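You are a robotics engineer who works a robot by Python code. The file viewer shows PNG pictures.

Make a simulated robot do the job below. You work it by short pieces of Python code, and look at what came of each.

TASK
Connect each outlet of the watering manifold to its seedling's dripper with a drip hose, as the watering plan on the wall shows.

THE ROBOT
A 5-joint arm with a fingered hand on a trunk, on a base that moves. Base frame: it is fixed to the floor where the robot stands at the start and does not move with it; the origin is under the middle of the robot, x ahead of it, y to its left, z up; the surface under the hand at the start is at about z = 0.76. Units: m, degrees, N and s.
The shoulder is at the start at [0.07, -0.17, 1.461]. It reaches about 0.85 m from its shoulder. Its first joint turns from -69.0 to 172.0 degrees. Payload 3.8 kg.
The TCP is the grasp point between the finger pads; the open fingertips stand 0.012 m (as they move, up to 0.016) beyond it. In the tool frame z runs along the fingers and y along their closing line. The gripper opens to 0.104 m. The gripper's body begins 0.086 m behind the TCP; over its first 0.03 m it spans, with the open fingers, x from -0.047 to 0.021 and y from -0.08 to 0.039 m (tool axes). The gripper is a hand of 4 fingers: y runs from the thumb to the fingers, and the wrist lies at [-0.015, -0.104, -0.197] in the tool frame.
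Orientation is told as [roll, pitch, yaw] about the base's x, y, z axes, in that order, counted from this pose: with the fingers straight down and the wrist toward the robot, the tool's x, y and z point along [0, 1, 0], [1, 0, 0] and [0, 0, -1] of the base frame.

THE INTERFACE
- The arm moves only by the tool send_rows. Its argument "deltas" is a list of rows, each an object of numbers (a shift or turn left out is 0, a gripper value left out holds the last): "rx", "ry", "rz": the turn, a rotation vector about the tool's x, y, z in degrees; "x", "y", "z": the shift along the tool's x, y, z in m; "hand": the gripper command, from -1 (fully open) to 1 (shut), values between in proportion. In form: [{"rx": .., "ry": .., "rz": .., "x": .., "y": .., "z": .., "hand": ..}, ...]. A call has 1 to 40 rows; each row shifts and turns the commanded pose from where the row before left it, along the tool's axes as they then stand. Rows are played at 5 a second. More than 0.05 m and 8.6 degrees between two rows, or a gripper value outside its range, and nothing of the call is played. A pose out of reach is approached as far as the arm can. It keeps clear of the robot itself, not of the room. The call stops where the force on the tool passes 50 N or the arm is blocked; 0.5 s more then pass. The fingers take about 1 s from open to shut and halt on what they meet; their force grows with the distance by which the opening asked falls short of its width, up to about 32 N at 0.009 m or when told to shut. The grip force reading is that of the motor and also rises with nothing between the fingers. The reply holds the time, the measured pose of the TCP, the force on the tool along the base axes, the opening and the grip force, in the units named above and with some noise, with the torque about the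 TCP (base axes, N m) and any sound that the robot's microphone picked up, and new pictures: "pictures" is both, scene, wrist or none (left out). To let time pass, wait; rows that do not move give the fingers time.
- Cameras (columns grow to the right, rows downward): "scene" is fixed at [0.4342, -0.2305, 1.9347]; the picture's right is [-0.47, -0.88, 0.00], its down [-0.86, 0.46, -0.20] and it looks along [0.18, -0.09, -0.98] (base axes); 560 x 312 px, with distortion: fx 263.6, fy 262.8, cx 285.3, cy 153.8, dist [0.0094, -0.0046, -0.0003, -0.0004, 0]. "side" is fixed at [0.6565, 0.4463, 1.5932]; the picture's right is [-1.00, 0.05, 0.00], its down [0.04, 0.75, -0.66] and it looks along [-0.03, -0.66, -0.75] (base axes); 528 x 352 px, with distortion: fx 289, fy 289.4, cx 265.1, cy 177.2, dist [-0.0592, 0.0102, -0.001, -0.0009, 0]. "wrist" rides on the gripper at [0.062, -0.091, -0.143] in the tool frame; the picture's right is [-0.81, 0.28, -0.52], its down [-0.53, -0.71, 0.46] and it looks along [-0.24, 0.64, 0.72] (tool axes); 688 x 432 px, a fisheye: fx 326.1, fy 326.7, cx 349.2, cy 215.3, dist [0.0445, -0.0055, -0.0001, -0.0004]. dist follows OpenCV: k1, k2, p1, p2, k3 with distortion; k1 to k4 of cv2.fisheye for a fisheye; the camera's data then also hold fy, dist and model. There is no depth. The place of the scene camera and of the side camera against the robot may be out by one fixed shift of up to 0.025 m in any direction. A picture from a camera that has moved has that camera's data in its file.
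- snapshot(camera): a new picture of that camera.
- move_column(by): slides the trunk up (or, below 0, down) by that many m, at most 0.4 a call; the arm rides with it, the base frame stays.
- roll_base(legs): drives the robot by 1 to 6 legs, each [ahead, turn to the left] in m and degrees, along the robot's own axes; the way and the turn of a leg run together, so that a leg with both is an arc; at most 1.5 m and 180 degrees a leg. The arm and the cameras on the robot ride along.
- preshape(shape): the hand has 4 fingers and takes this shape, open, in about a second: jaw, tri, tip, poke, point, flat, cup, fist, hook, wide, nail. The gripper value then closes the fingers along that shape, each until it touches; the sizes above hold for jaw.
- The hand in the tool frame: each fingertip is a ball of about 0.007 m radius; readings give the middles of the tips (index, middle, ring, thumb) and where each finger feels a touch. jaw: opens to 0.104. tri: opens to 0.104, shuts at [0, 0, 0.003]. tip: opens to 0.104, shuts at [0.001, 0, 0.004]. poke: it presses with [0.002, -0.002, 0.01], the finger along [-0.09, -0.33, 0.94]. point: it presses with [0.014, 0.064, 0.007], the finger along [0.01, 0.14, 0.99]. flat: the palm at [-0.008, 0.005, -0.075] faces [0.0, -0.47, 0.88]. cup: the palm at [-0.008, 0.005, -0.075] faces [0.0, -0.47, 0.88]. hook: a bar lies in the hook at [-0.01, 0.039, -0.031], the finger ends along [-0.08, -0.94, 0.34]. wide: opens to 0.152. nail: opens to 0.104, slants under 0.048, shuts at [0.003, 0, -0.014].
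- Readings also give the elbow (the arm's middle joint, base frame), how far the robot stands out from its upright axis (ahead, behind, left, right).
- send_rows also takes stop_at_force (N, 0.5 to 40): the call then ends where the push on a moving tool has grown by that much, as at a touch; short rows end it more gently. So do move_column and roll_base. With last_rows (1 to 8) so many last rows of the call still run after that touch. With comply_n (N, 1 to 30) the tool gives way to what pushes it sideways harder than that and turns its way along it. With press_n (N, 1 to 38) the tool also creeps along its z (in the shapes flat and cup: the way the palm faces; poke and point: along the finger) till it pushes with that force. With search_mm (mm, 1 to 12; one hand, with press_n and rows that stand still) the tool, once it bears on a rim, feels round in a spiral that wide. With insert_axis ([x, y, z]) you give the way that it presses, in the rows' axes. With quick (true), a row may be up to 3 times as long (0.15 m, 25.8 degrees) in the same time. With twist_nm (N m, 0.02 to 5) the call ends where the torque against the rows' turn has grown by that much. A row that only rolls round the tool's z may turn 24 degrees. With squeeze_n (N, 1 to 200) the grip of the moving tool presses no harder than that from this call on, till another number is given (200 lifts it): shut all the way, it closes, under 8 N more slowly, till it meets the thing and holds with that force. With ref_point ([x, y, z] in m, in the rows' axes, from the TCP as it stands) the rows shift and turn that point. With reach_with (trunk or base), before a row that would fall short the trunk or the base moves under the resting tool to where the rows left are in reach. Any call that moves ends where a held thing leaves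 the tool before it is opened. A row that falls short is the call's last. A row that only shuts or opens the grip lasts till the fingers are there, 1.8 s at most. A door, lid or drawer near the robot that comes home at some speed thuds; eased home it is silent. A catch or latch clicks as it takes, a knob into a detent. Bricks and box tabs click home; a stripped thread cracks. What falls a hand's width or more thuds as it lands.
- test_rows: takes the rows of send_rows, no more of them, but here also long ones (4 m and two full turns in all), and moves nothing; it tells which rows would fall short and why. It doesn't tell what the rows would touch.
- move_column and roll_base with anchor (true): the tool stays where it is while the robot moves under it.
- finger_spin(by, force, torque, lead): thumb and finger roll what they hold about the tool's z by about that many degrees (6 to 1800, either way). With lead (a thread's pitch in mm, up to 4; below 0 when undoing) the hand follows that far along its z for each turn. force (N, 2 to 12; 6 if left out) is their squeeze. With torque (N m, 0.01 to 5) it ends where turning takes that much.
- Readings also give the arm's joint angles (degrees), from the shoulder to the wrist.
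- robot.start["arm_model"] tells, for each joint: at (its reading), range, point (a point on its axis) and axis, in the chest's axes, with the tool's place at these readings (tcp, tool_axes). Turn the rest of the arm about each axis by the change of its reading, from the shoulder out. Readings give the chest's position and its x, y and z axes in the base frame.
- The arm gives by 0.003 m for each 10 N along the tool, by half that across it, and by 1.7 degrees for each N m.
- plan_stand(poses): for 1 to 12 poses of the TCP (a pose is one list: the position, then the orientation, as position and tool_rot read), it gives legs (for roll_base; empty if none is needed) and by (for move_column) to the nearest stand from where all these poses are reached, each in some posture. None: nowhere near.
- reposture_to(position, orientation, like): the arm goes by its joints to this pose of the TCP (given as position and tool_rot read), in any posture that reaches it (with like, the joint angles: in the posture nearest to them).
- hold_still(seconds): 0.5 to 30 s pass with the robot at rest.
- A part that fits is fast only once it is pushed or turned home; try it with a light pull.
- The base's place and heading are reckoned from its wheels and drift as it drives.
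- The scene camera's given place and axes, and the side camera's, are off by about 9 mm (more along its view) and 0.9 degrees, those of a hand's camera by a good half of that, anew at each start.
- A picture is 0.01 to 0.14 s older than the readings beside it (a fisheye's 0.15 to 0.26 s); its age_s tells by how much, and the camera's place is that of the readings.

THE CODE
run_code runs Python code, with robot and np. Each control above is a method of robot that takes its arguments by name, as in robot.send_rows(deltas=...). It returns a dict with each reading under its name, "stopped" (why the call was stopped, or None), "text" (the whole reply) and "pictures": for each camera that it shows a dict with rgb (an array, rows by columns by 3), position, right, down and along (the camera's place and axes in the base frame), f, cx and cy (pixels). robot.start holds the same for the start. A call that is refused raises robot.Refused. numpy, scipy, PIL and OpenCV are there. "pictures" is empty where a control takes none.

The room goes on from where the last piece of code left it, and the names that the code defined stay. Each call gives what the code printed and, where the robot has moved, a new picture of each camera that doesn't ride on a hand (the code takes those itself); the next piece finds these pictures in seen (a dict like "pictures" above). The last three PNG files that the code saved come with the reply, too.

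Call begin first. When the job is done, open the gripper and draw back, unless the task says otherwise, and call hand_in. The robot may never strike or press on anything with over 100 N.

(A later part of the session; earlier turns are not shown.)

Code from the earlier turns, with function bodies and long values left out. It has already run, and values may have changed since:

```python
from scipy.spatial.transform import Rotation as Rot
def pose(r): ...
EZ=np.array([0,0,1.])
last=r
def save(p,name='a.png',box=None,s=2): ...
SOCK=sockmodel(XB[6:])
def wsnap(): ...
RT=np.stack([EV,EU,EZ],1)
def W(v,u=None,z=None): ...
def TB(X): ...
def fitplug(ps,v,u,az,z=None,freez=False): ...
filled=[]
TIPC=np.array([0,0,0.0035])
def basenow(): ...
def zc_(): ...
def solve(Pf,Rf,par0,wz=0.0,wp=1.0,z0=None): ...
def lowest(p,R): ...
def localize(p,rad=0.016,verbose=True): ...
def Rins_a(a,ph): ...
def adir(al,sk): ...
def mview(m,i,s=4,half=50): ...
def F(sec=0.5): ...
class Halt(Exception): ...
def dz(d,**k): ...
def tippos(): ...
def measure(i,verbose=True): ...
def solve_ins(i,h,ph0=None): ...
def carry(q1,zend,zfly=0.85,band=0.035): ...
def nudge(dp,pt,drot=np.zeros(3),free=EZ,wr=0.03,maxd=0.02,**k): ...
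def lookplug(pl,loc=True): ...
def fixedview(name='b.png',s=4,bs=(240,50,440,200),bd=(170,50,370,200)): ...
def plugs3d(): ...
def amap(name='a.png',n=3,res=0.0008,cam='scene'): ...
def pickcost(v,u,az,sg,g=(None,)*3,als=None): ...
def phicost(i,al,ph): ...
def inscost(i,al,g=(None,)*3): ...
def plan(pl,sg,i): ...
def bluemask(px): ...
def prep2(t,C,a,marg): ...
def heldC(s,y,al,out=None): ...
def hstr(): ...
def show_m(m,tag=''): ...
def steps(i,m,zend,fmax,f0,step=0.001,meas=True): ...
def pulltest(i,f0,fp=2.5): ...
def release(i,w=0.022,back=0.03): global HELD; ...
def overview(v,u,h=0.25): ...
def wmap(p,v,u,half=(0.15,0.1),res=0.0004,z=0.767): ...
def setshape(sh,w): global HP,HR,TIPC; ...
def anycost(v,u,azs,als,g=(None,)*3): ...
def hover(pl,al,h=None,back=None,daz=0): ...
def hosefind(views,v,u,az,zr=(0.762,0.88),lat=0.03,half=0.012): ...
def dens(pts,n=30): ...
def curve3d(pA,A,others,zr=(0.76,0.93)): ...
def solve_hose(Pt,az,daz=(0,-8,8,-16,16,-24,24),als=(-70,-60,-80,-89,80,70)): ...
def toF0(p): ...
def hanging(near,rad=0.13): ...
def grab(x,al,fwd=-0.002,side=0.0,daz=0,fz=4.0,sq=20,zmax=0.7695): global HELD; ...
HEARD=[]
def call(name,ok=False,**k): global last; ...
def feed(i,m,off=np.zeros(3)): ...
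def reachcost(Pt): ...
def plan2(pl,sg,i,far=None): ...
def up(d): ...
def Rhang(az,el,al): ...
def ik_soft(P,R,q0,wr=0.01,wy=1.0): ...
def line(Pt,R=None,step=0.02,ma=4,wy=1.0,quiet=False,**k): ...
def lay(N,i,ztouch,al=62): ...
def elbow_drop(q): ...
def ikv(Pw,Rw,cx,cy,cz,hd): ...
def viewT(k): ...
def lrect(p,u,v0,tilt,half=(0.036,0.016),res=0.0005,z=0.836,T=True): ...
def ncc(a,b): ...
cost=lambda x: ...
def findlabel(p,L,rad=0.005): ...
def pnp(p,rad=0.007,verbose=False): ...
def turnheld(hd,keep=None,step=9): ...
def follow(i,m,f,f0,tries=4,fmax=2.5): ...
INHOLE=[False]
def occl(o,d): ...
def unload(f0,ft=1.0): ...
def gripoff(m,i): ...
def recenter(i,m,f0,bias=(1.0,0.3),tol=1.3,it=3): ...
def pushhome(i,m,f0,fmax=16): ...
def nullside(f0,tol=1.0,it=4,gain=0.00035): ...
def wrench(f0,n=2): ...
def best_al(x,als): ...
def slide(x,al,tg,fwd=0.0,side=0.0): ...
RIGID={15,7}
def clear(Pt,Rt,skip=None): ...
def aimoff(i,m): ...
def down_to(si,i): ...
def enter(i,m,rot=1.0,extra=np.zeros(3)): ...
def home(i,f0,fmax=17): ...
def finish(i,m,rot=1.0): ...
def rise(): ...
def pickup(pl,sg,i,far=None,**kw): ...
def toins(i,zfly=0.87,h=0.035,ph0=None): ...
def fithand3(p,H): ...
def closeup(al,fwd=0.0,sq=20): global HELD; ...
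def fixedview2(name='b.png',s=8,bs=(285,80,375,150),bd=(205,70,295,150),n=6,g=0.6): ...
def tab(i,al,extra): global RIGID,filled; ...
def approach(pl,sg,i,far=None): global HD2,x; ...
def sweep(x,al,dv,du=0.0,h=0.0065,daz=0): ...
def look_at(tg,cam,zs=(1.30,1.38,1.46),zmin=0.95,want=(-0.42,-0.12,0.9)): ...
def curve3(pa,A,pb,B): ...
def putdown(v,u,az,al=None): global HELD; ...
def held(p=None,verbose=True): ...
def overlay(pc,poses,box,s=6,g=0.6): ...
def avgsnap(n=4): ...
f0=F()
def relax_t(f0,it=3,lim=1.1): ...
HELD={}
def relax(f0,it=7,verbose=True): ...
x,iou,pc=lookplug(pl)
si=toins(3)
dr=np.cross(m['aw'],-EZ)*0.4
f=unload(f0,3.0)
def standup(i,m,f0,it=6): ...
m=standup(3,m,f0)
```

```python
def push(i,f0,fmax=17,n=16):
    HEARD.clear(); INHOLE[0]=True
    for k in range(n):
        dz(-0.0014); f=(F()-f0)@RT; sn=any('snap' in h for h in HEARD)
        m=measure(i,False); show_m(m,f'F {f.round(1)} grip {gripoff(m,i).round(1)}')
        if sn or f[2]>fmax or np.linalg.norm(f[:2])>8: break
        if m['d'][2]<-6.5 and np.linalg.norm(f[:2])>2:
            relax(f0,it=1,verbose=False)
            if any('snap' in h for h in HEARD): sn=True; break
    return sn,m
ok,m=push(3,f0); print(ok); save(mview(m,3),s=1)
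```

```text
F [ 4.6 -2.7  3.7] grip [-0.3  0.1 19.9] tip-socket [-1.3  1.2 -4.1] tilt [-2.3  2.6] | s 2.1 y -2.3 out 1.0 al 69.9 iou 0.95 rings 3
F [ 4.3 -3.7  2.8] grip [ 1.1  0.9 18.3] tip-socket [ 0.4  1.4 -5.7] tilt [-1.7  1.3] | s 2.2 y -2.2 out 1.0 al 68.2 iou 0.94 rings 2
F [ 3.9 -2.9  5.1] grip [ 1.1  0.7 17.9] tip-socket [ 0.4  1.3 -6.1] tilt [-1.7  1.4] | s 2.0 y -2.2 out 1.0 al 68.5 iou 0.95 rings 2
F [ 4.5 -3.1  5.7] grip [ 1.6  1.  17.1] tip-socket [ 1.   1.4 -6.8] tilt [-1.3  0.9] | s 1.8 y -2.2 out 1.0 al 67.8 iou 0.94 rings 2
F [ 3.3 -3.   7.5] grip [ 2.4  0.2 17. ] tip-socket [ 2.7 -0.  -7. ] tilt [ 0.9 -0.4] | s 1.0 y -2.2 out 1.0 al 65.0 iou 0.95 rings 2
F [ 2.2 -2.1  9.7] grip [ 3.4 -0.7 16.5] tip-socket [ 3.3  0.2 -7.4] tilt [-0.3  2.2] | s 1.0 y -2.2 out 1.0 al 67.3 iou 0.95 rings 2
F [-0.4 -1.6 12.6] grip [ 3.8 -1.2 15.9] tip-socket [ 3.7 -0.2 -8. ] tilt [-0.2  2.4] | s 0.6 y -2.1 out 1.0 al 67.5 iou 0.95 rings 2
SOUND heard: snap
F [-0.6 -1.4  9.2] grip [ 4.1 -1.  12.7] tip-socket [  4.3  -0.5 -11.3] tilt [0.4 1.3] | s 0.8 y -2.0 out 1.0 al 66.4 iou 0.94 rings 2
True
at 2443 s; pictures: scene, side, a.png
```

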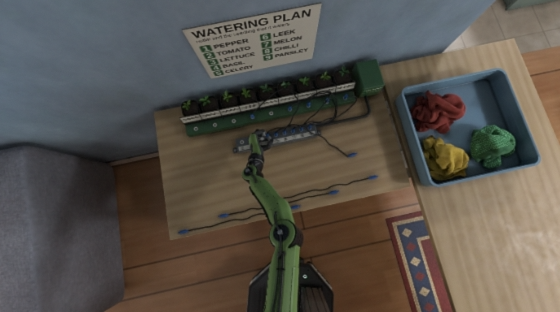

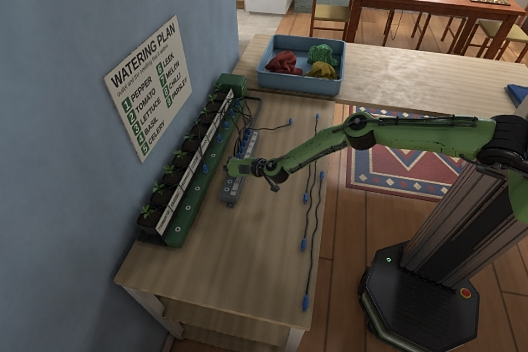

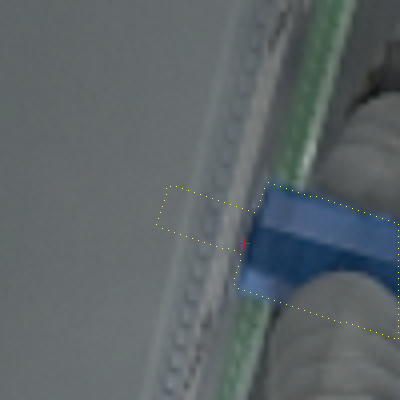

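```python
def wrapup(i,f0):
    dz(-0.0015)
    if not pulltest(i,f0): raise Halt('pull test failed')
    INHOLE[0]=False; release(i); F(); save(wsnap(),'w.png',s=0.9); print('DONE socket',i,'filled',filled)
def finish2(i,m,rot=0.0):
    ent,m,f0=enter(i,m,rot); globals().update(m=m,f0=f0)
    if not ent: save(mview(m,i),s=1); raise Halt('did not enter')
    if np.degrees(np.arccos(-m['aw'][2]))>5: m=standup(i,m,f0); globals().update(m=m)
    if m['d'][2]>-1.0: save(mview(m,i),s=1); raise Halt('slipped out of the hole')
    ok,m=push(i,f0); globals().update(m=m)
    if not ok: save(mview(m,i),s=1); raise Halt('no snap')
    wrapup(i,f0)
wrapup(3,f0); RIGID.add(3); rise()
p=overview(0.63,-0.43,h=0.22); save(p,'w2.png',s=1); save(wmap(p,0.63,-0.43,half=(0.2,0.14),res=0.0005),'a.png',s=1); print(basenow(),tippos())
```

```text
pull 4.8 -0.1 -5.0 tip-socket [  2.6   0.9 -12.2] tilt [-2.1  4.9] | s 3.4 y -2.0 out 1.0 al 70.3 iou 0.95 rings 2
DONE socket 3 filled [15, 8, 7, 14, 6, 17, 5, 12, 4, 16, 3]
loc: no rings
[-0.1017 -0.003  73.914 ] [ 0.6312 -0.3971  0.923 ]
at 2464 s; pictures: scene, side, w.png, w2.png, a.png
```

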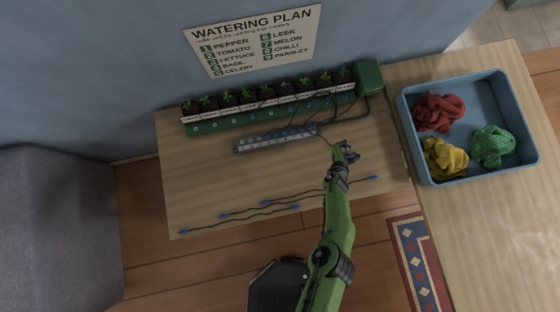

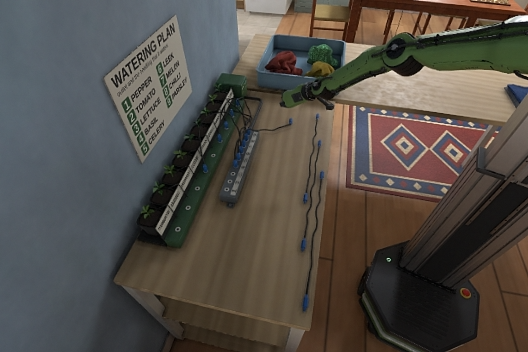

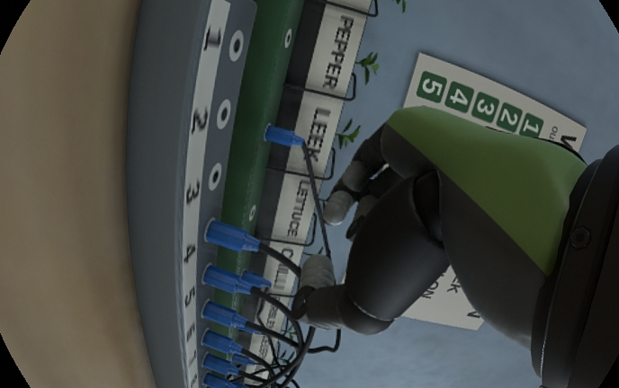

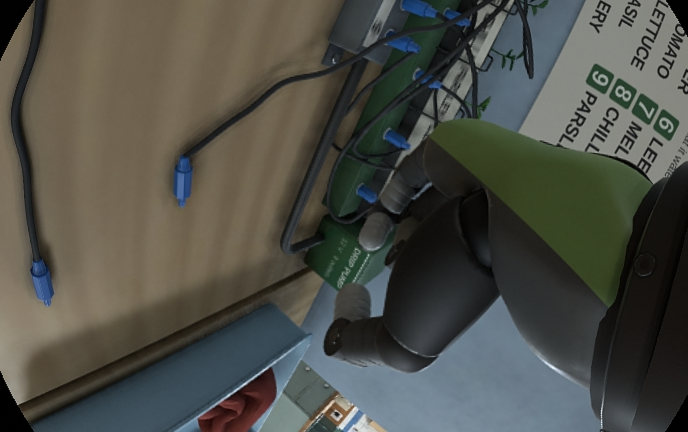

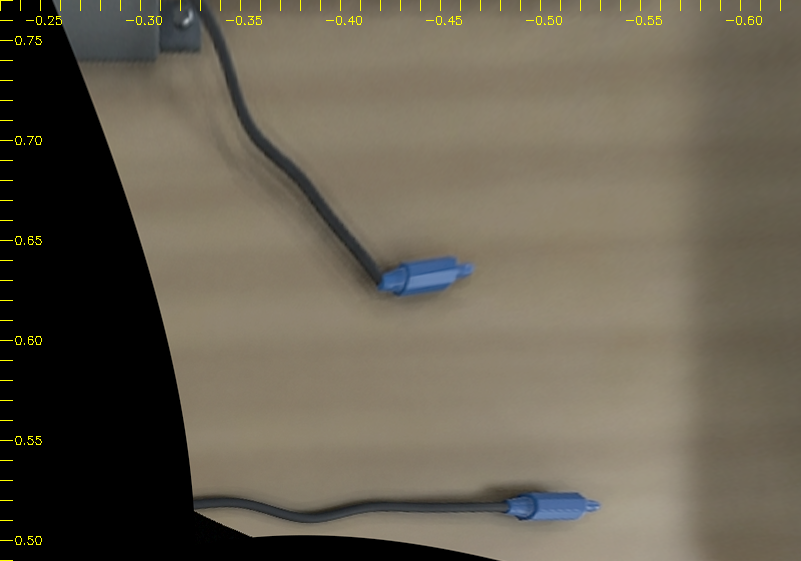

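```python
x,e=fitplug([p],0.632,-0.441,-80); print(x,e)
approach(tuple(x[:3]),-1,10); grab(x,-44,fwd=0.0,sq=20,zmax=0.770); dz(0.05); F(); p=held()
```

```text
[  0.6318  -0.4414 -81.99     0.767    0.    ] 0.0886366233435794
clear [(-50, 11), (-40, 11), (-30, 9), (-20, 5), (-10, 4), (0, -3), (10, -8), (20, -12), (30, -15), (40, -18), (50, -20)] min 0.02 0.17 same 4.33 two 0.2
stand -0.02 0.06 32 cost 0.72 0.88
second heading 68.0
base [-0.0216  0.0579 31.814 ]
loc: no rings
plug [  0.6315  -0.4425 -82.2621] iou 0.92 rings 0
al -45.0 err (array([ 0.5, -0. , -0.3]), array([ 0.5, -0. ,  0.1])) tip z 0.7687 F [-0.3 -0.5  4.1] touch [[0.0054, 0.0136, -0.0058], None, None, [0.0084, -0.0135, -0.0081]]
tips [0.0035, 0.0114, -0.0136] [0.0034, -0.0132, -0.0156] touch [[0.0007, 0.0061, -0.0096], None, None, [0.0016, -0.0082, -0.0129]]
held s 1.2 y -1.2 out 1.4 al -44.3 iou 0.93
held s 1.8 y -1.2 out 1.4 al -45.3 iou 0.93
at 2507 s; pictures: scene, side, w.png, a.png
```

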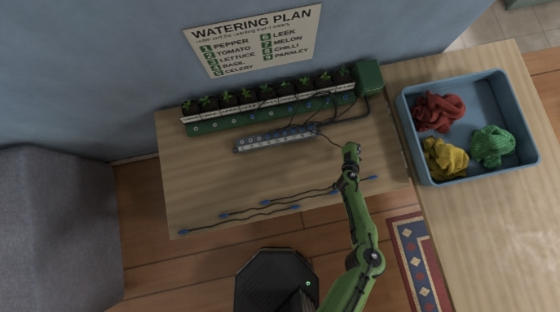

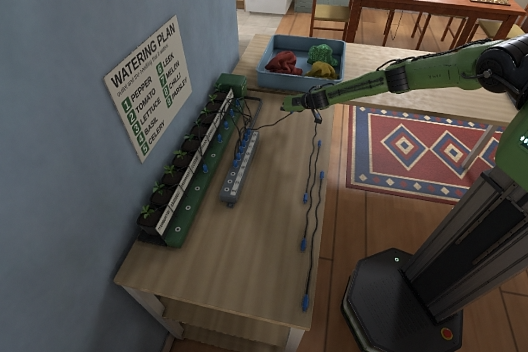

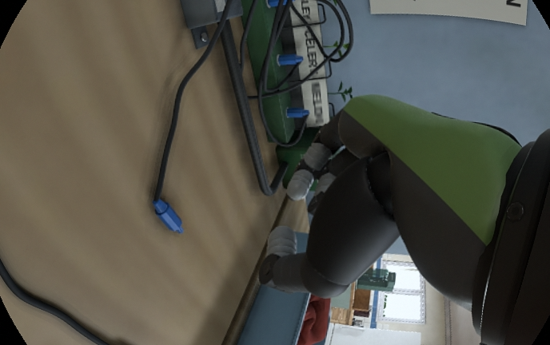

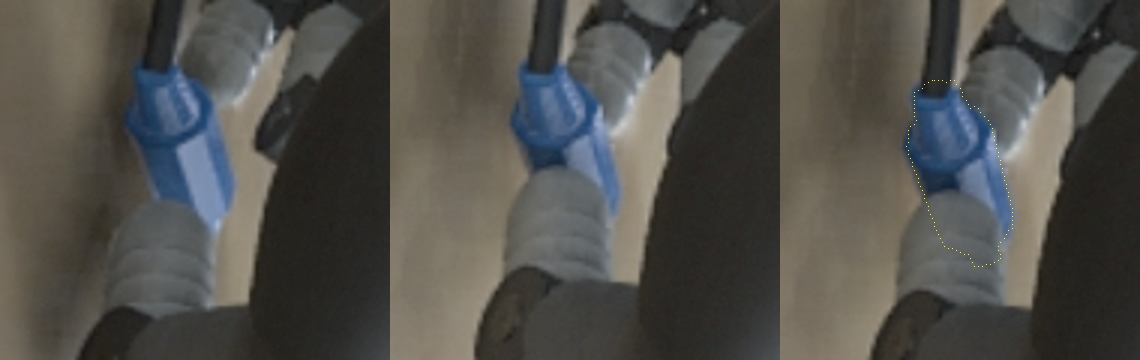

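```python
up(0.90-tippos()[2]); line([0.70,-0.40,0.92],step=0.015,ma=3,wy=0.2,stop_at_force=5); up(0.985-tippos()[2])
line([0.775,-0.37,0.99],Rhang(-60,25,-44),step=0.015,ma=3,wy=0.2,stop_at_force=5); p=held(); print(lowest(*pose(last)),zc_(),F().round(1))
si=toins(10,zfly=0.95); fixedview2(bs=(190,75,340,175),bd=(140,90,290,220),s=4,n=3)
```

```text
at [ 0.699 -0.401  0.919] q [  8.  52.  42. -28.  11.] ang err 1
Traceback (most recent call last):
  File "code189", line 3, in <module>
    line([0.775,-0.37,0.99],Rhang(-60,25,-44),step=0.015,ma=3,wy=0.2,stop_at_force=5); p=held(); print(lowest(*pose(last)),zc_(),F().round(1))
    ~~~~^^^^^^^^^^^^^^^^^^^^^^^^^^^^^^^^^^^^^^^^^^^^^^^^^^^^^^^^^^^^^^^^^^^^^^^^^^^^^
  File "code85", line 13, in line
    if e>0.006: raise Halt('line out of reach')
                ^^^^^^^^^^^^^^^^^^^^^^^^^^^^^^^
Halt: line out of reach
at 2513 s; pictures: scene, side
```

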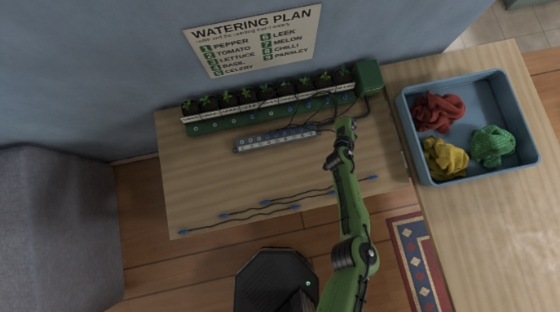

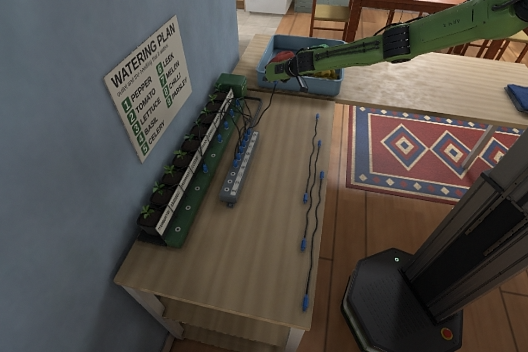

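```python
def viapt(Pt,phs=(-20,-35,-50,-5),zfly=None,al=None):
    a=adir(HELD['al'] if al is None else al,0)
    ss=[solve(lambda R:W(*Pt)-R@TIPC,lambda ph:Rins_a(a,ph),p0,wp=0.05) for p0 in phs]; s=min(ss,key=lambda s:s['c']); print({k_:np.round(s[k_],3) for k_ in ('c','q','z','par')},zc_())
    if not s['c']<4: raise Halt('via not reachable')
    carry(s['q'],s['z'],zfly=Pt[2]-0.035 if zfly is None else zfly,band=0.03); print('at',tippos().round(3),F().round(1)); return s
viapt((0.77,-0.37,0.99)); p=held(); save(p,'w2.png',s=0.8)
si=toins(10,zfly=0.95); fixedview2(bs=(190,75,340,175),bd=(140,90,290,220),s=4,n=3)
```

```text
{'c': np.float64(0.006), 'q': array([ 19.105,  54.87 ,  49.995, -53.39 , 128.329]), 'z': np.float64(1.328), 'par': np.float64(-49.0)} 1.4419
at [ 0.776 -0.364  0.988] [0.2 0.  0.2]
held s -0.0 y -1.8 out 2.8 al -42.2 iou 0.90
turned; at [0.872 0.185 0.989]
ins {'c': np.float64(0.296), 'q': array([ 24.267,  58.631,  48.651, -70.029, 131.389]), 'z': np.float64(1.148), 'ph': np.float64(-31.5), 'hard': np.float64(0.01), 'soft': np.float64(0.055)}
held s 1.1 y -1.8 out 2.6 al -43.5 iou 0.93
at 2539 s; pictures: scene, side, w2.png, w.png, b.png
```

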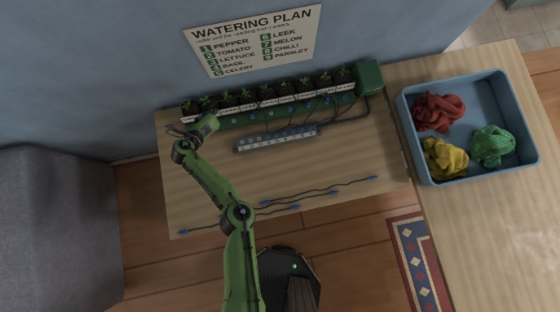

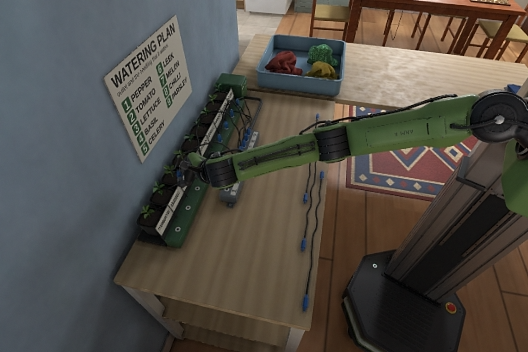

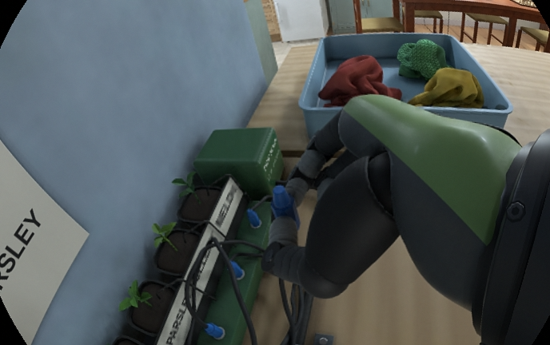

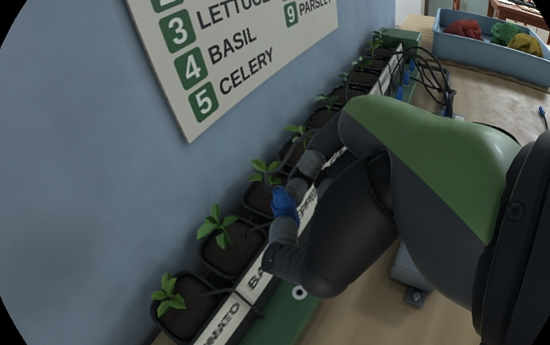

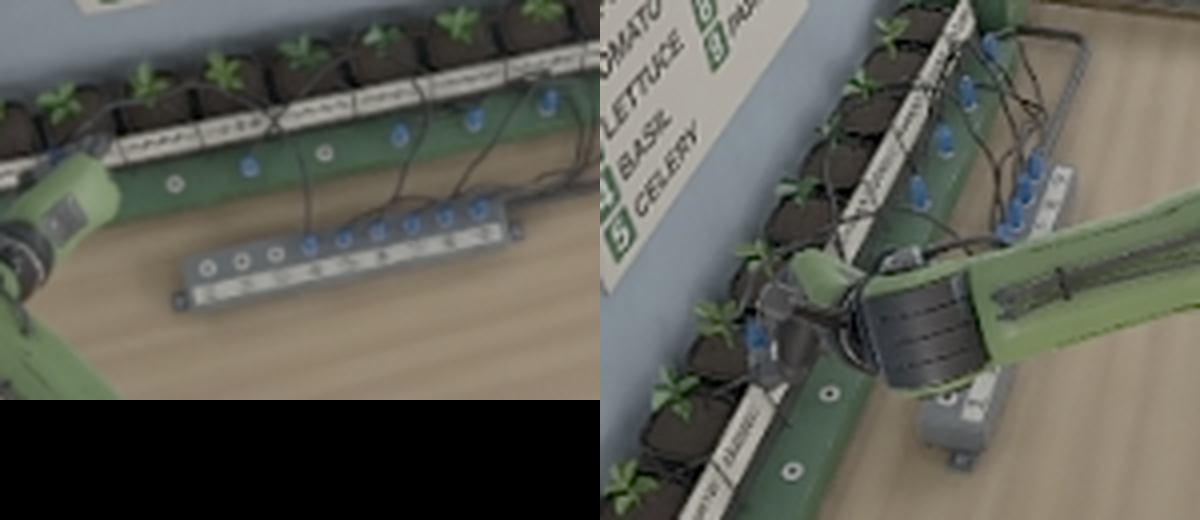

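```python
m=down_to(si,10); save(m['p'],'w.png',s=1.2); fixedview2(bs=(190,75,340,175),bd=(140,90,290,220),s=4,n=3); print(m['ids'])
```

```text
loc: no rings
 tip-socket [-4.2  1.  34.9] tilt [ 0.1 -0. ] | s 1.4 y -1.8 out 2.5 al -42.4 iou 0.93 rings 0
[]
at 2546 s; pictures: scene, side, w.png, b.png
```

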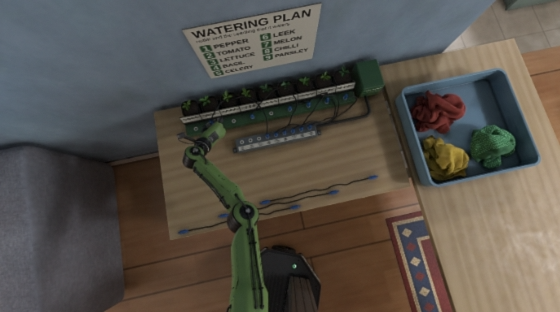

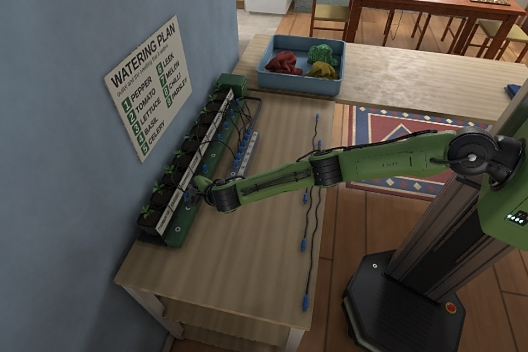

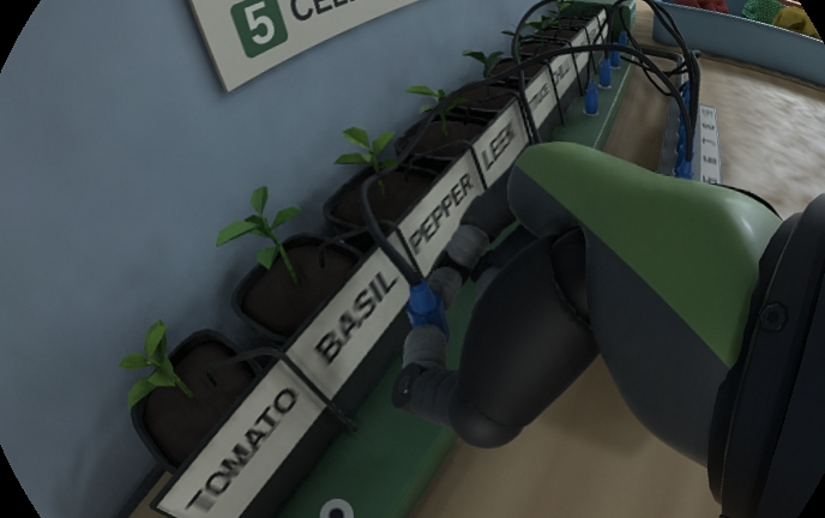

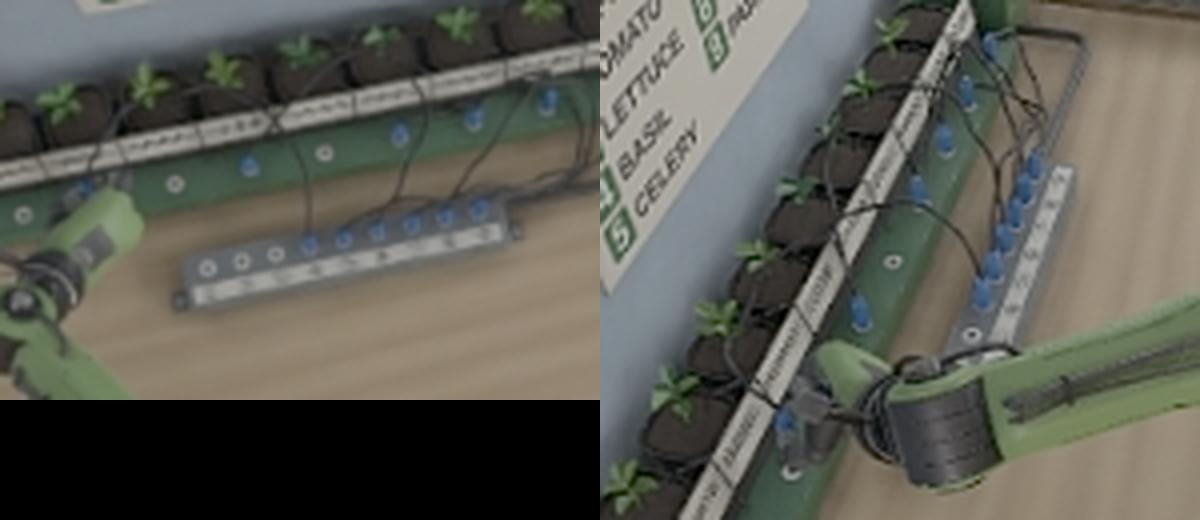

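```python
def relocalize(i,si,d=(-0.04,0.02,0.0),h=0.03):
    t0=tippos().copy(); line(t0+d,step=0.008,ma=2,wy=0.3,stop_at_force=5); F(); p=held(); save(p,'w2.png',s=1); ok=localize(p); pnp(p,verbose=True)
    if not ok: raise Halt('no rings')
    si=solve_ins(i,h,ph0=si['ph']); carry(si['q'],si['z'],zfly=0.796+h-0.004,band=0.015); F(); m=measure(i); print(m['ids']); return si,m
si,m=relocalize(10,si); save(m['p'],'w.png',s=1.2)
```

```text
at [0.842 0.145 0.856] q [ 19.  58.  61. -82. 138.] ang err 3
held s 1.1 y -1.8 out 2.5 al -43.1 iou 0.94
loc [9, 10, 13] shift [ 3.71 -2.32  0.18] res mm 0.5
pnp [9, 10, 13, 'L9', 'L9', 'L10', 'L10', 'L11', 'L11', 'L12'] [ 0.79 -0.25 -0.41  0.04  0.11 -0.02] res 0.44
ins {'c': np.float64(0.022), 'q': array([ 25.553,  59.631,  49.709, -71.438, 130.728]), 'z': np.float64(1.124), 'ph': np.float64(-31.5), 'hard': np.float64(0.011), 'soft': np.float64(0.055)}
 tip-socket [-2.4 -0.2 30.8] tilt [-0.2  0.1] | s 1.1 y -1.8 out 2.2 al -43.4 iou 0.94 rings 2
['L11', 'L13']
at 2555 s; pictures: scene, side, w2.png, w.png
```

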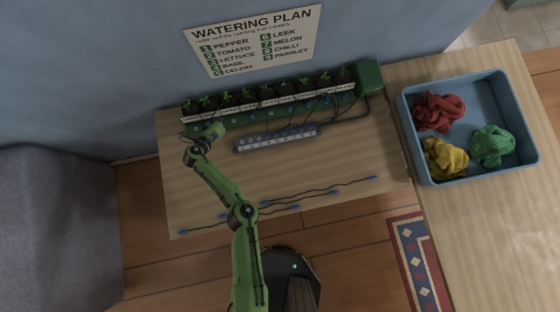

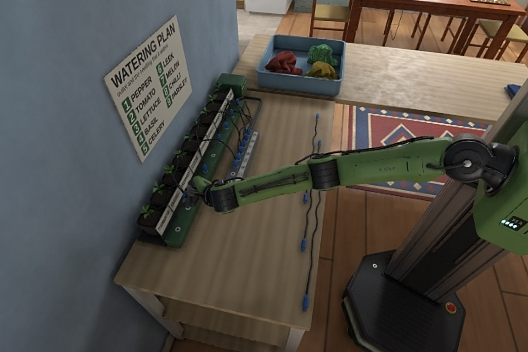

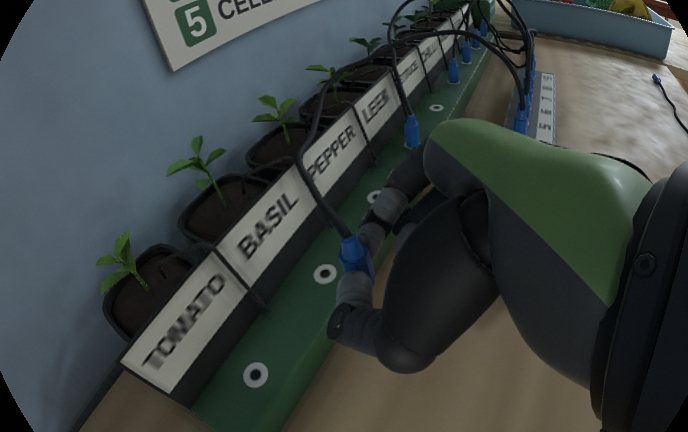

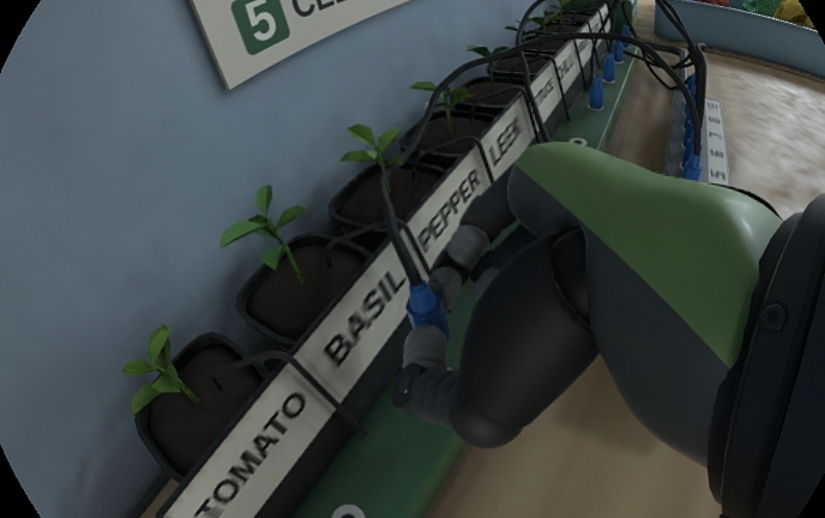

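```python
finish2(10,m,rot=1.0); rise(); im=amap()
```

```text
centered tip-socket [ 0.7  0.9 14.4] tilt [-0.2  0.2] | s 1.6 y -1.8 out 2.6 al -43.2 iou 0.93 rings 3
centered tip-socket [ 0.5 -0.4  3.3] tilt [-1.2 -0.1] | s 1.4 y -1.8 out 2.6 al -44.2 iou 0.94 rings 4
 2.3:(-0.3,-0.6,0.2) 1.3:(-0.3,-0.2,0.1) 0.3:(-0.4,-0.6,0.2) -0.7:(-0.1,-0.4,-0.2) -1.7:(-0.5,-0.5,0.0) -2.7:(-0.1,-0.5,0.3) -3.7:(-0.5,-0.4,1.5) -4.7:(-0.0,-0.5,1.4) -5.7:(-0.4,-0.7,2.6)
 tip-socket [ 0.8  0.3 -5.4] tilt [1.8 0.7] | s 2.5 y -1.6 out 2.7 al -41.2 iou 0.93 rings 4
F [-0.3 -2.3  2.8] grip [ 0.6 -0.9 18.5] tip-socket [ 1.3 -0.6 -5.4] tilt [1.7 0.7] | s 2.0 y -1.4 out 2.6 al -41.4 iou 0.93 rings 4
F [-0.3 -2.6  3.4] grip [ 0.8 -0.8 17.2] tip-socket [ 1.3 -0.6 -6.8] tilt [1.1 0.5] | s 1.8 y -1.4 out 2.6 al -42.0 iou 0.94 rings 4
F [-0.1 -0.2  5.4] grip [ 0.3 -0.1 16.5] tip-socket [ 1.  -0.1 -7.5] tilt [ 1.6 -0. ] | s 2.3 y -1.4 out 2.6 al -41.6 iou 0.93 rings 5
F [ 0.  -0.   6.2] grip [ 0.1 -0.2 16.3] tip-socket [ 1.  -0.1 -7.7] tilt [2.1 0.2] | s 2.1 y -1.4 out 2.5 al -41.2 iou 0.94 rings 4
F [-0.4 -1.2  7.7] grip [ 0.3 -0.1 15.6] tip-socket [ 1.  -0.1 -8.4] tilt [ 1.6 -0.1] | s 2.0 y -1.4 out 2.6 al -41.7 iou 0.93 rings 4
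F [ 0.2 -1.   8.9] grip [ 0.1 -0.2 15.5] tip-socket [ 0.9 -0.2 -8.5] tilt [1.8 0. ] | s 1.9 y -1.4 out 2.5 al -41.5 iou 0.93 rings 5
F [ 0.1 -0.7  7. ] grip [ 0.6 -0.3 13. ] tip-socket [  1.5  -0.3 -10.9] tilt [2.2 0.1] | s 1.3 y -1.6 out 2.4 al -41.1 iou 0.94 rings 5
F [-0.2 -0.6  8.5] grip [ 0.6 -0.3 12.3] tip-socket [  1.3  -0.3 -11.7] tilt [ 1.7 -0. ] | s 1.5 y -1.6 out 2.4 al -41.7 iou 0.94 rings 4
SOUND heard: snap
F [ 0.  -0.3  8. ] grip [ 0.5 -0.5 10.9] tip-socket [  1.3  -0.5 -13.1] tilt [1.9 0. ] | s 1.4 y -1.6 out 2.3 al -41.4 iou 0.93 rings 4
pull 4.8 1.3 -1.6 -3.6 tip-socket [  1.1   0.3 -14. ] tilt [ 1.7 -0.1] | s 3.3 y -1.6 out 2.3 al -41.4 iou 0.93 rings 5
DONE socket 10 filled [15, 8, 7, 14, 6, 17, 5, 12, 4, 16, 3, 10]
at 2601 s; pictures: scene, side, w.png, a.png
```

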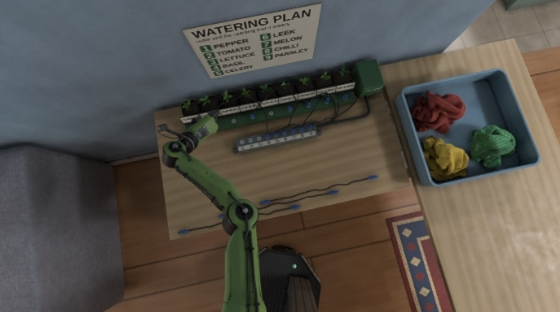

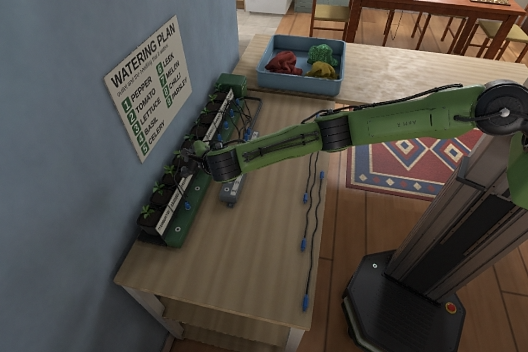

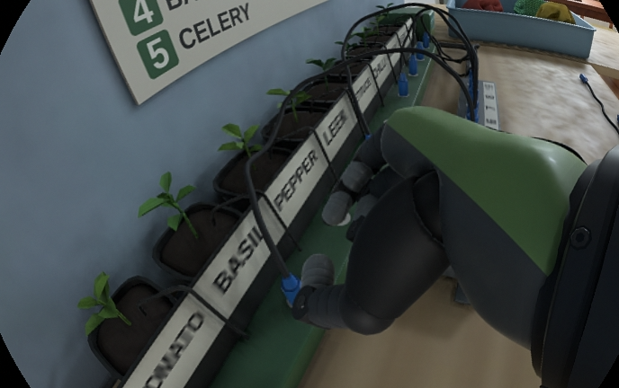

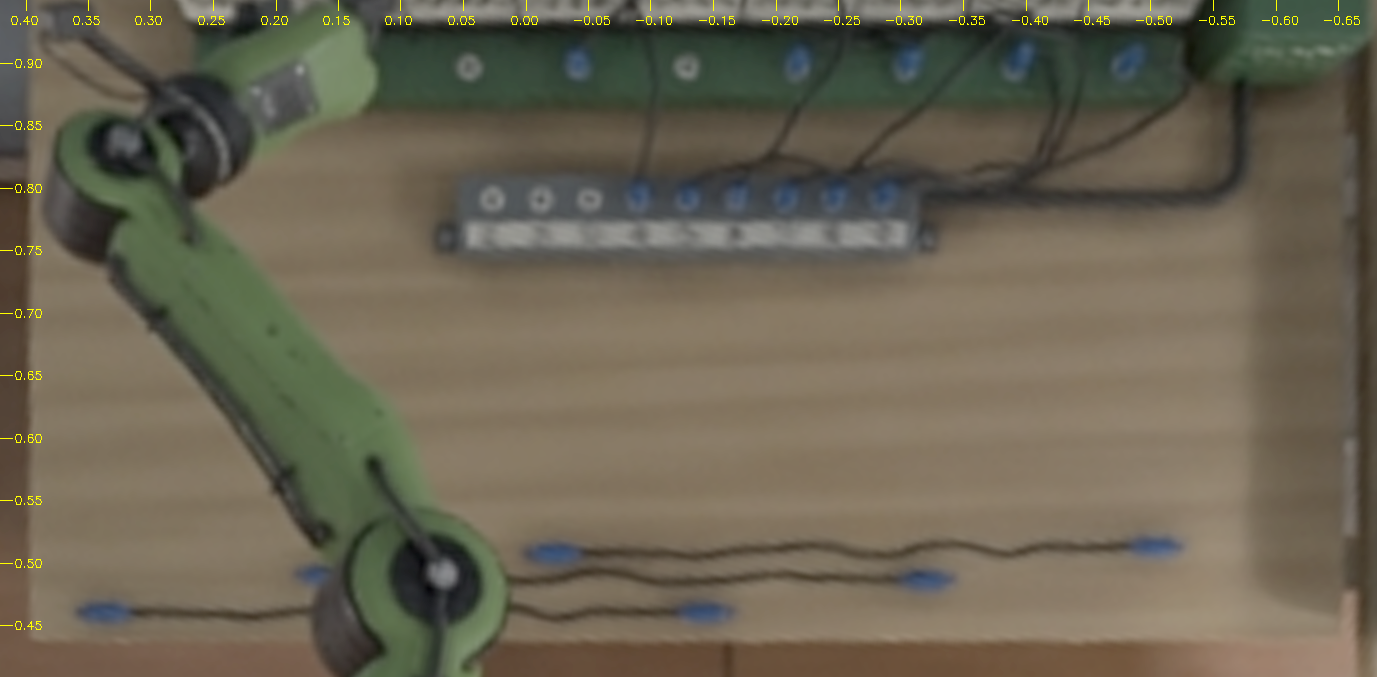

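```python
setshape('nail',0.024); approach((0.52,-0.024,88),1,2)
sweep(x,63,0.042)
pl=(x[0]+0.03,x[1],78)
s=hover(pl,63); x,iou,pc=lookplug(pl); save(wmap(pc,x[0],x[1],half=(0.1,0.07),res=0.0003),'b.png',s=1)
```

```text
clear [(-50, 11), (-40, 11), (-30, 11), (-20, 10), (-10, 10), (0, 10), (10, 8), (20, 3), (30, -3), (40, -10), (50, -14)] min 0.03 0.03 same 0.12 two 0.07
stand -0.10 0.06 53 cost 0.29 0.43
base [-0.1041  0.0612 51.4335]
plug [ 0.5079 -0.0221 90.3756] iou 0.95 rings 4
sweep from [ 0.5092 -0.0228  0.7732] [ 0.  -0.5  0.3]
at [ 0.548 -0.024  0.773] q [-30.  54.  73.  -5. 105.] ang err 5
plug [ 0.5422 -0.0248 75.9036] iou 0.96 rings 3
at 2636 s; pictures: scene, side, w.png, a.png, b.png
```

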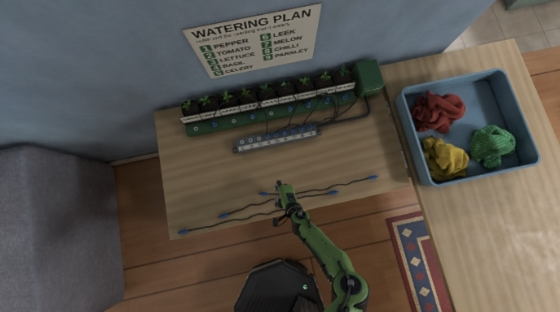

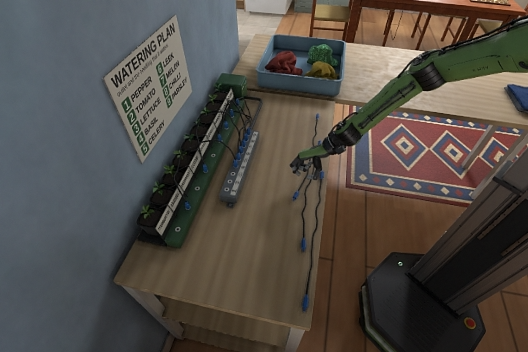

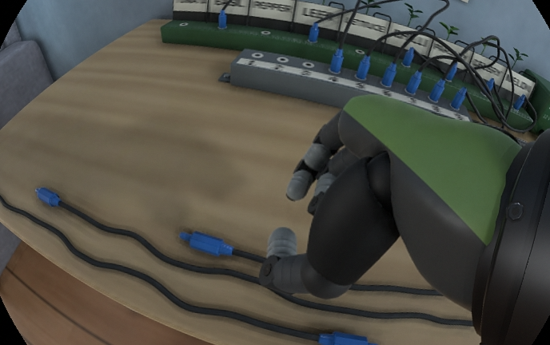

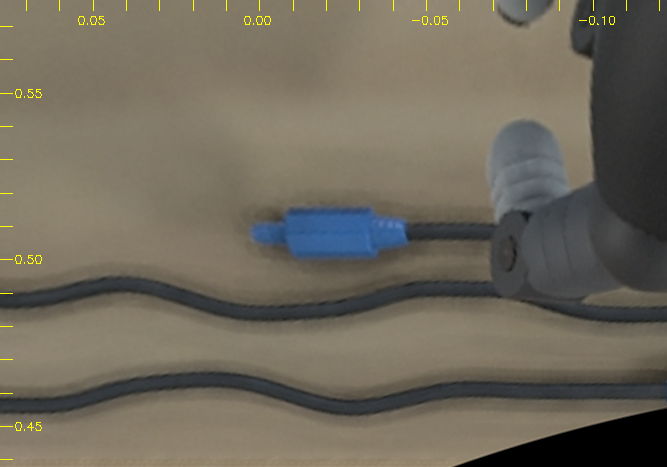

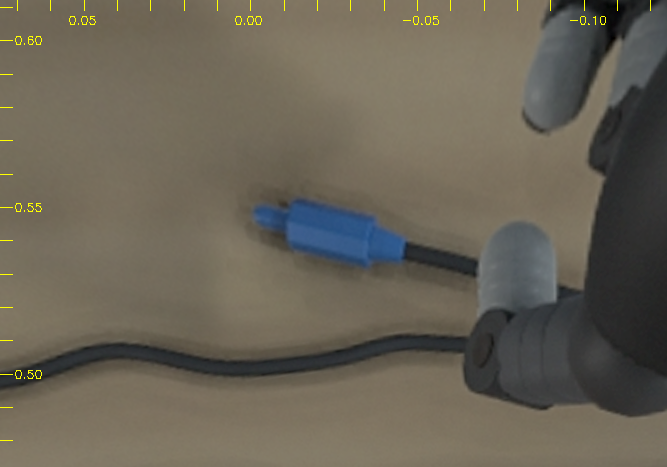

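```python
sweep(x,63,0.04,du=0.005,h=0.0085)
pl=(x[0]+0.03,x[1],70)
s=hover(pl,63); x,iou,pc=lookplug(pl); save(wmap(pc,x[0],x[1],half=(0.1,0.09),res=0.0003),'b.png',s=1)
assert iou>0.8
grab(x,63,fwd=-0.003,sq=28,zmax=0.770)
```

```text
sweep from [ 0.5418 -0.0251  0.7764] [ 0.   0.1 -0.1]
at [ 0.581 -0.019  0.776] q [-26.  54.  75. -17. 114.] ang err 4
plug [ 0.5694 -0.0314 65.3912] iou 0.96 rings 5
al 63.0 err (array([-1.5, -0.6,  0.1]), array([ 0.1, -0. ,  0. ])) tip z 0.7691 F [0.1 0.2 5.4] touch [[-0.0026, 0.0182, -0.0077], None, None, [-0.0014, -0.0214, -0.0071]]
tips [0.0032, 0.0098, -0.0138] [0.0023, -0.0133, -0.0146] touch [[0.004, 0.0046, -0.0136], None, None, [0.0035, -0.0076, -0.0135]]
held s 4.7 y -2.3 out 1.0 al 56.1 iou 0.93
at 2668 s; pictures: scene, side, b.png, a.png
```

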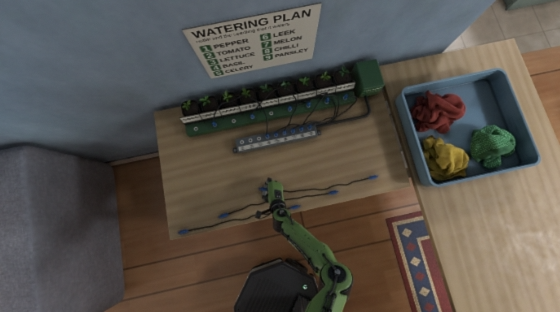

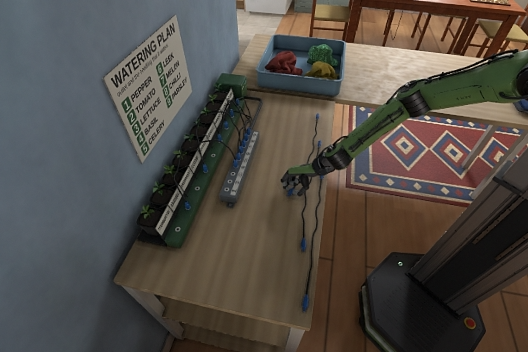

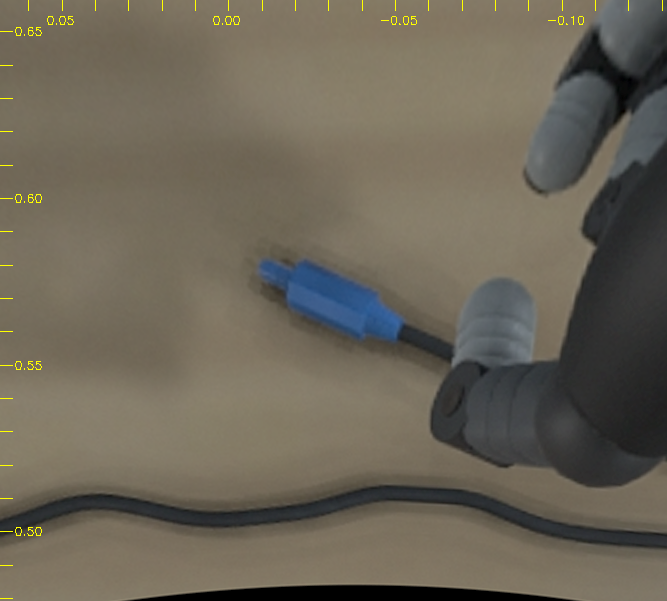

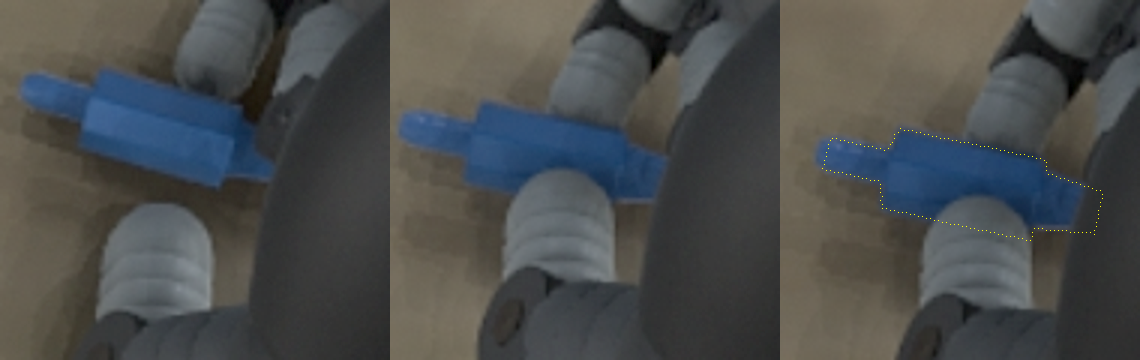

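```python
si=toins(2); m=down_to(si,2); save(m['p'],'w.png',s=1)
```

```text
ins {'c': np.float64(0.001), 'q': array([  0.364,  65.699,  67.748, -30.74 ,  -0.502]), 'z': np.float64(1.144), 'ph': np.float64(1.5), 'hard': np.float64(0.014), 'soft': np.float64(0.018)}
held s 5.8 y -2.4 out 1.0 al 72.4 iou 0.93
 tip-socket [-7.6 -1.4 30.4] tilt [-4.7  4.1] | s 6.0 y -2.5 out 1.0 al 72.1 iou 0.92 rings 6
at 2695 s; pictures: scene, side, w.png
```

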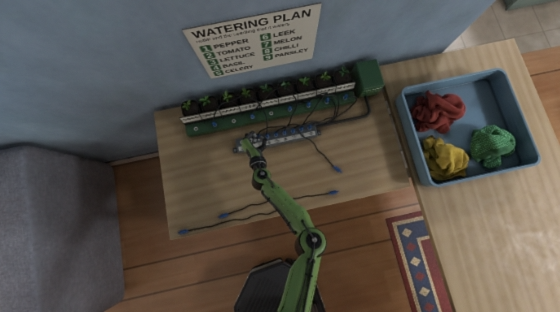

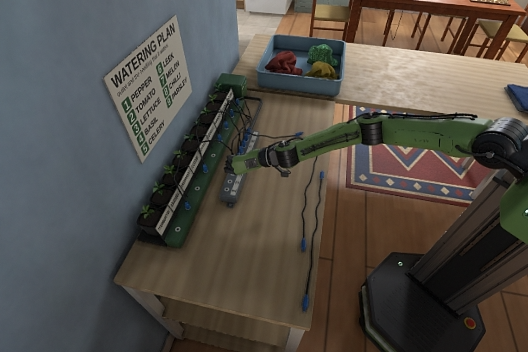

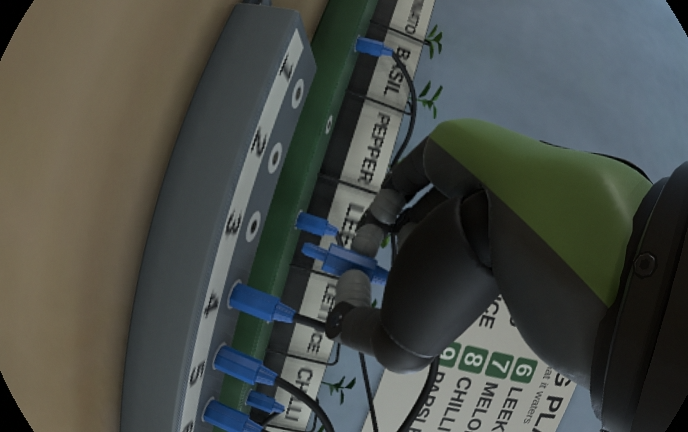

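```python
finish2(2,m,rot=0.0); RIGID.add(2); rise()
p=overview(0.60,-0.36,h=0.22); save(p,'w2.png',s=1); save(wmap(p,0.60,-0.36,half=(0.2,0.14),res=0.0005),'a.png',s=1); print(basenow(),tippos())
```

```text
centered tip-socket [ 3.6  0.1 14. ] tilt [-3.3  3.3] | s 6.0 y -2.5 out 1.0 al 70.8 iou 0.93 rings 5
centered tip-socket [ 3.4 -0.2  2.8] tilt [-3.9  3.8] | s 6.1 y -2.7 out 1.0 al 71.6 iou 0.93 rings 5
 1.8:(0.2,0.6,-0.2) 0.8:(0.2,0.4,-0.4) -0.2:(0.2,0.0,-0.3) -1.2:(0.4,0.2,0.0) -2.2:(-0.8,-0.4,0.8) -3.2:(-0.5,-0.2,0.5) -4.2:(-0.6,-0.1,1.2)
 tip-socket [ 5.5  1.3 -1.9] tilt [-3.1  3. ] | s 4.5 y -2.9 out 1.0 al 70.5 iou 0.91 rings 2
F [0.4 0.4 2.5] grip [ 5.6 -0.7 20.8] tip-socket [ 5.   0.  -3.2] tilt [-1.3  1.8] | s 4.4 y -2.7 out 1.0 al 68.3 iou 0.96 rings 3
F [0.2 0.5 4.3] grip [ 4.5 -0.8 20.5] tip-socket [ 4.4 -0.4 -3.4] tilt [-0.1  0.9] | s 4.1 y -2.5 out 1.0 al 66.8 iou 0.95 rings 2
F [0.5 0.6 5.4] grip [ 4.9 -0.4 20.5] tip-socket [ 4.5  0.2 -3.5] tilt [-0.8  1.5] | s 4.0 y -2.5 out 1.0 al 67.7 iou 0.96 rings 1
F [-0.5 -0.9  6.8] grip [ 5.5  1.1 18.8] tip-socket [ 4.8  2.  -5.2] tilt [-1.8  2.3] | s 4.3 y -2.4 out 1.0 al 69.0 iou 0.96 rings 2
F [ 0.3 -0.9  9. ] grip [ 5.3  1.5 19. ] tip-socket [ 5.1  2.  -5. ] tilt [-0.5  1.2] | s 3.8 y -2.5 out 1.0 al 67.3 iou 0.96 rings 2
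F [-0.5 -1.3 10. ] grip [ 4.9  1.3 18.6] tip-socket [ 4.9  1.7 -5.4] tilt [0.1 0.8] | s 3.7 y -2.4 out 1.0 al 66.8 iou 0.96 rings 2
F [ 0.5 -1.  11.4] grip [ 4.5  1.4 18.4] tip-socket [ 5.   1.4 -5.6] tilt [1.  0.1] | s 3.4 y -2.4 out 1.0 al 65.5 iou 0.96 rings 2
F [-0.1 -0.7 11.5] grip [ 5.1  2.  17.5] tip-socket [ 5.7  1.9 -6.5] tilt [ 1.4 -0.3] | s 3.4 y -2.3 out 1.0 al 65.0 iou 0.96 rings 2
F [-0.4 -0.7 13.9] grip [ 4.9  1.8 17.4] tip-socket [ 5.4  1.8 -6.6] tilt [1.1 0.1] | s 3.3 y -2.3 out 1.0 al 65.5 iou 0.96 rings 2
SOUND heard: snap
F [-2.  -2.  10.6] grip [ 5.4  1.6 13.1] tip-socket [  5.6   1.7 -10.9] tilt [0.6 0.3] | s 4.0 y -1.8 out 1.0 al 66.0 iou 0.95 rings 2
pull 7.3 0.2 -1.2 -3.4 tip-socket [  3.9   1.5 -11.2] tilt [-3.   2.7] | s 5.9 y -1.8 out 1.0 al 70.4 iou 0.95 rings 2
DONE socket 2 filled [15, 8, 7, 14, 6, 17, 5, 12, 4, 16, 3, 10, 2]
[-0.1022  0.0633 51.7622] [ 0.6081 -0.3485  0.9198]
at 2746 s; pictures: scene, side, w.png, w2.png, a.png
```

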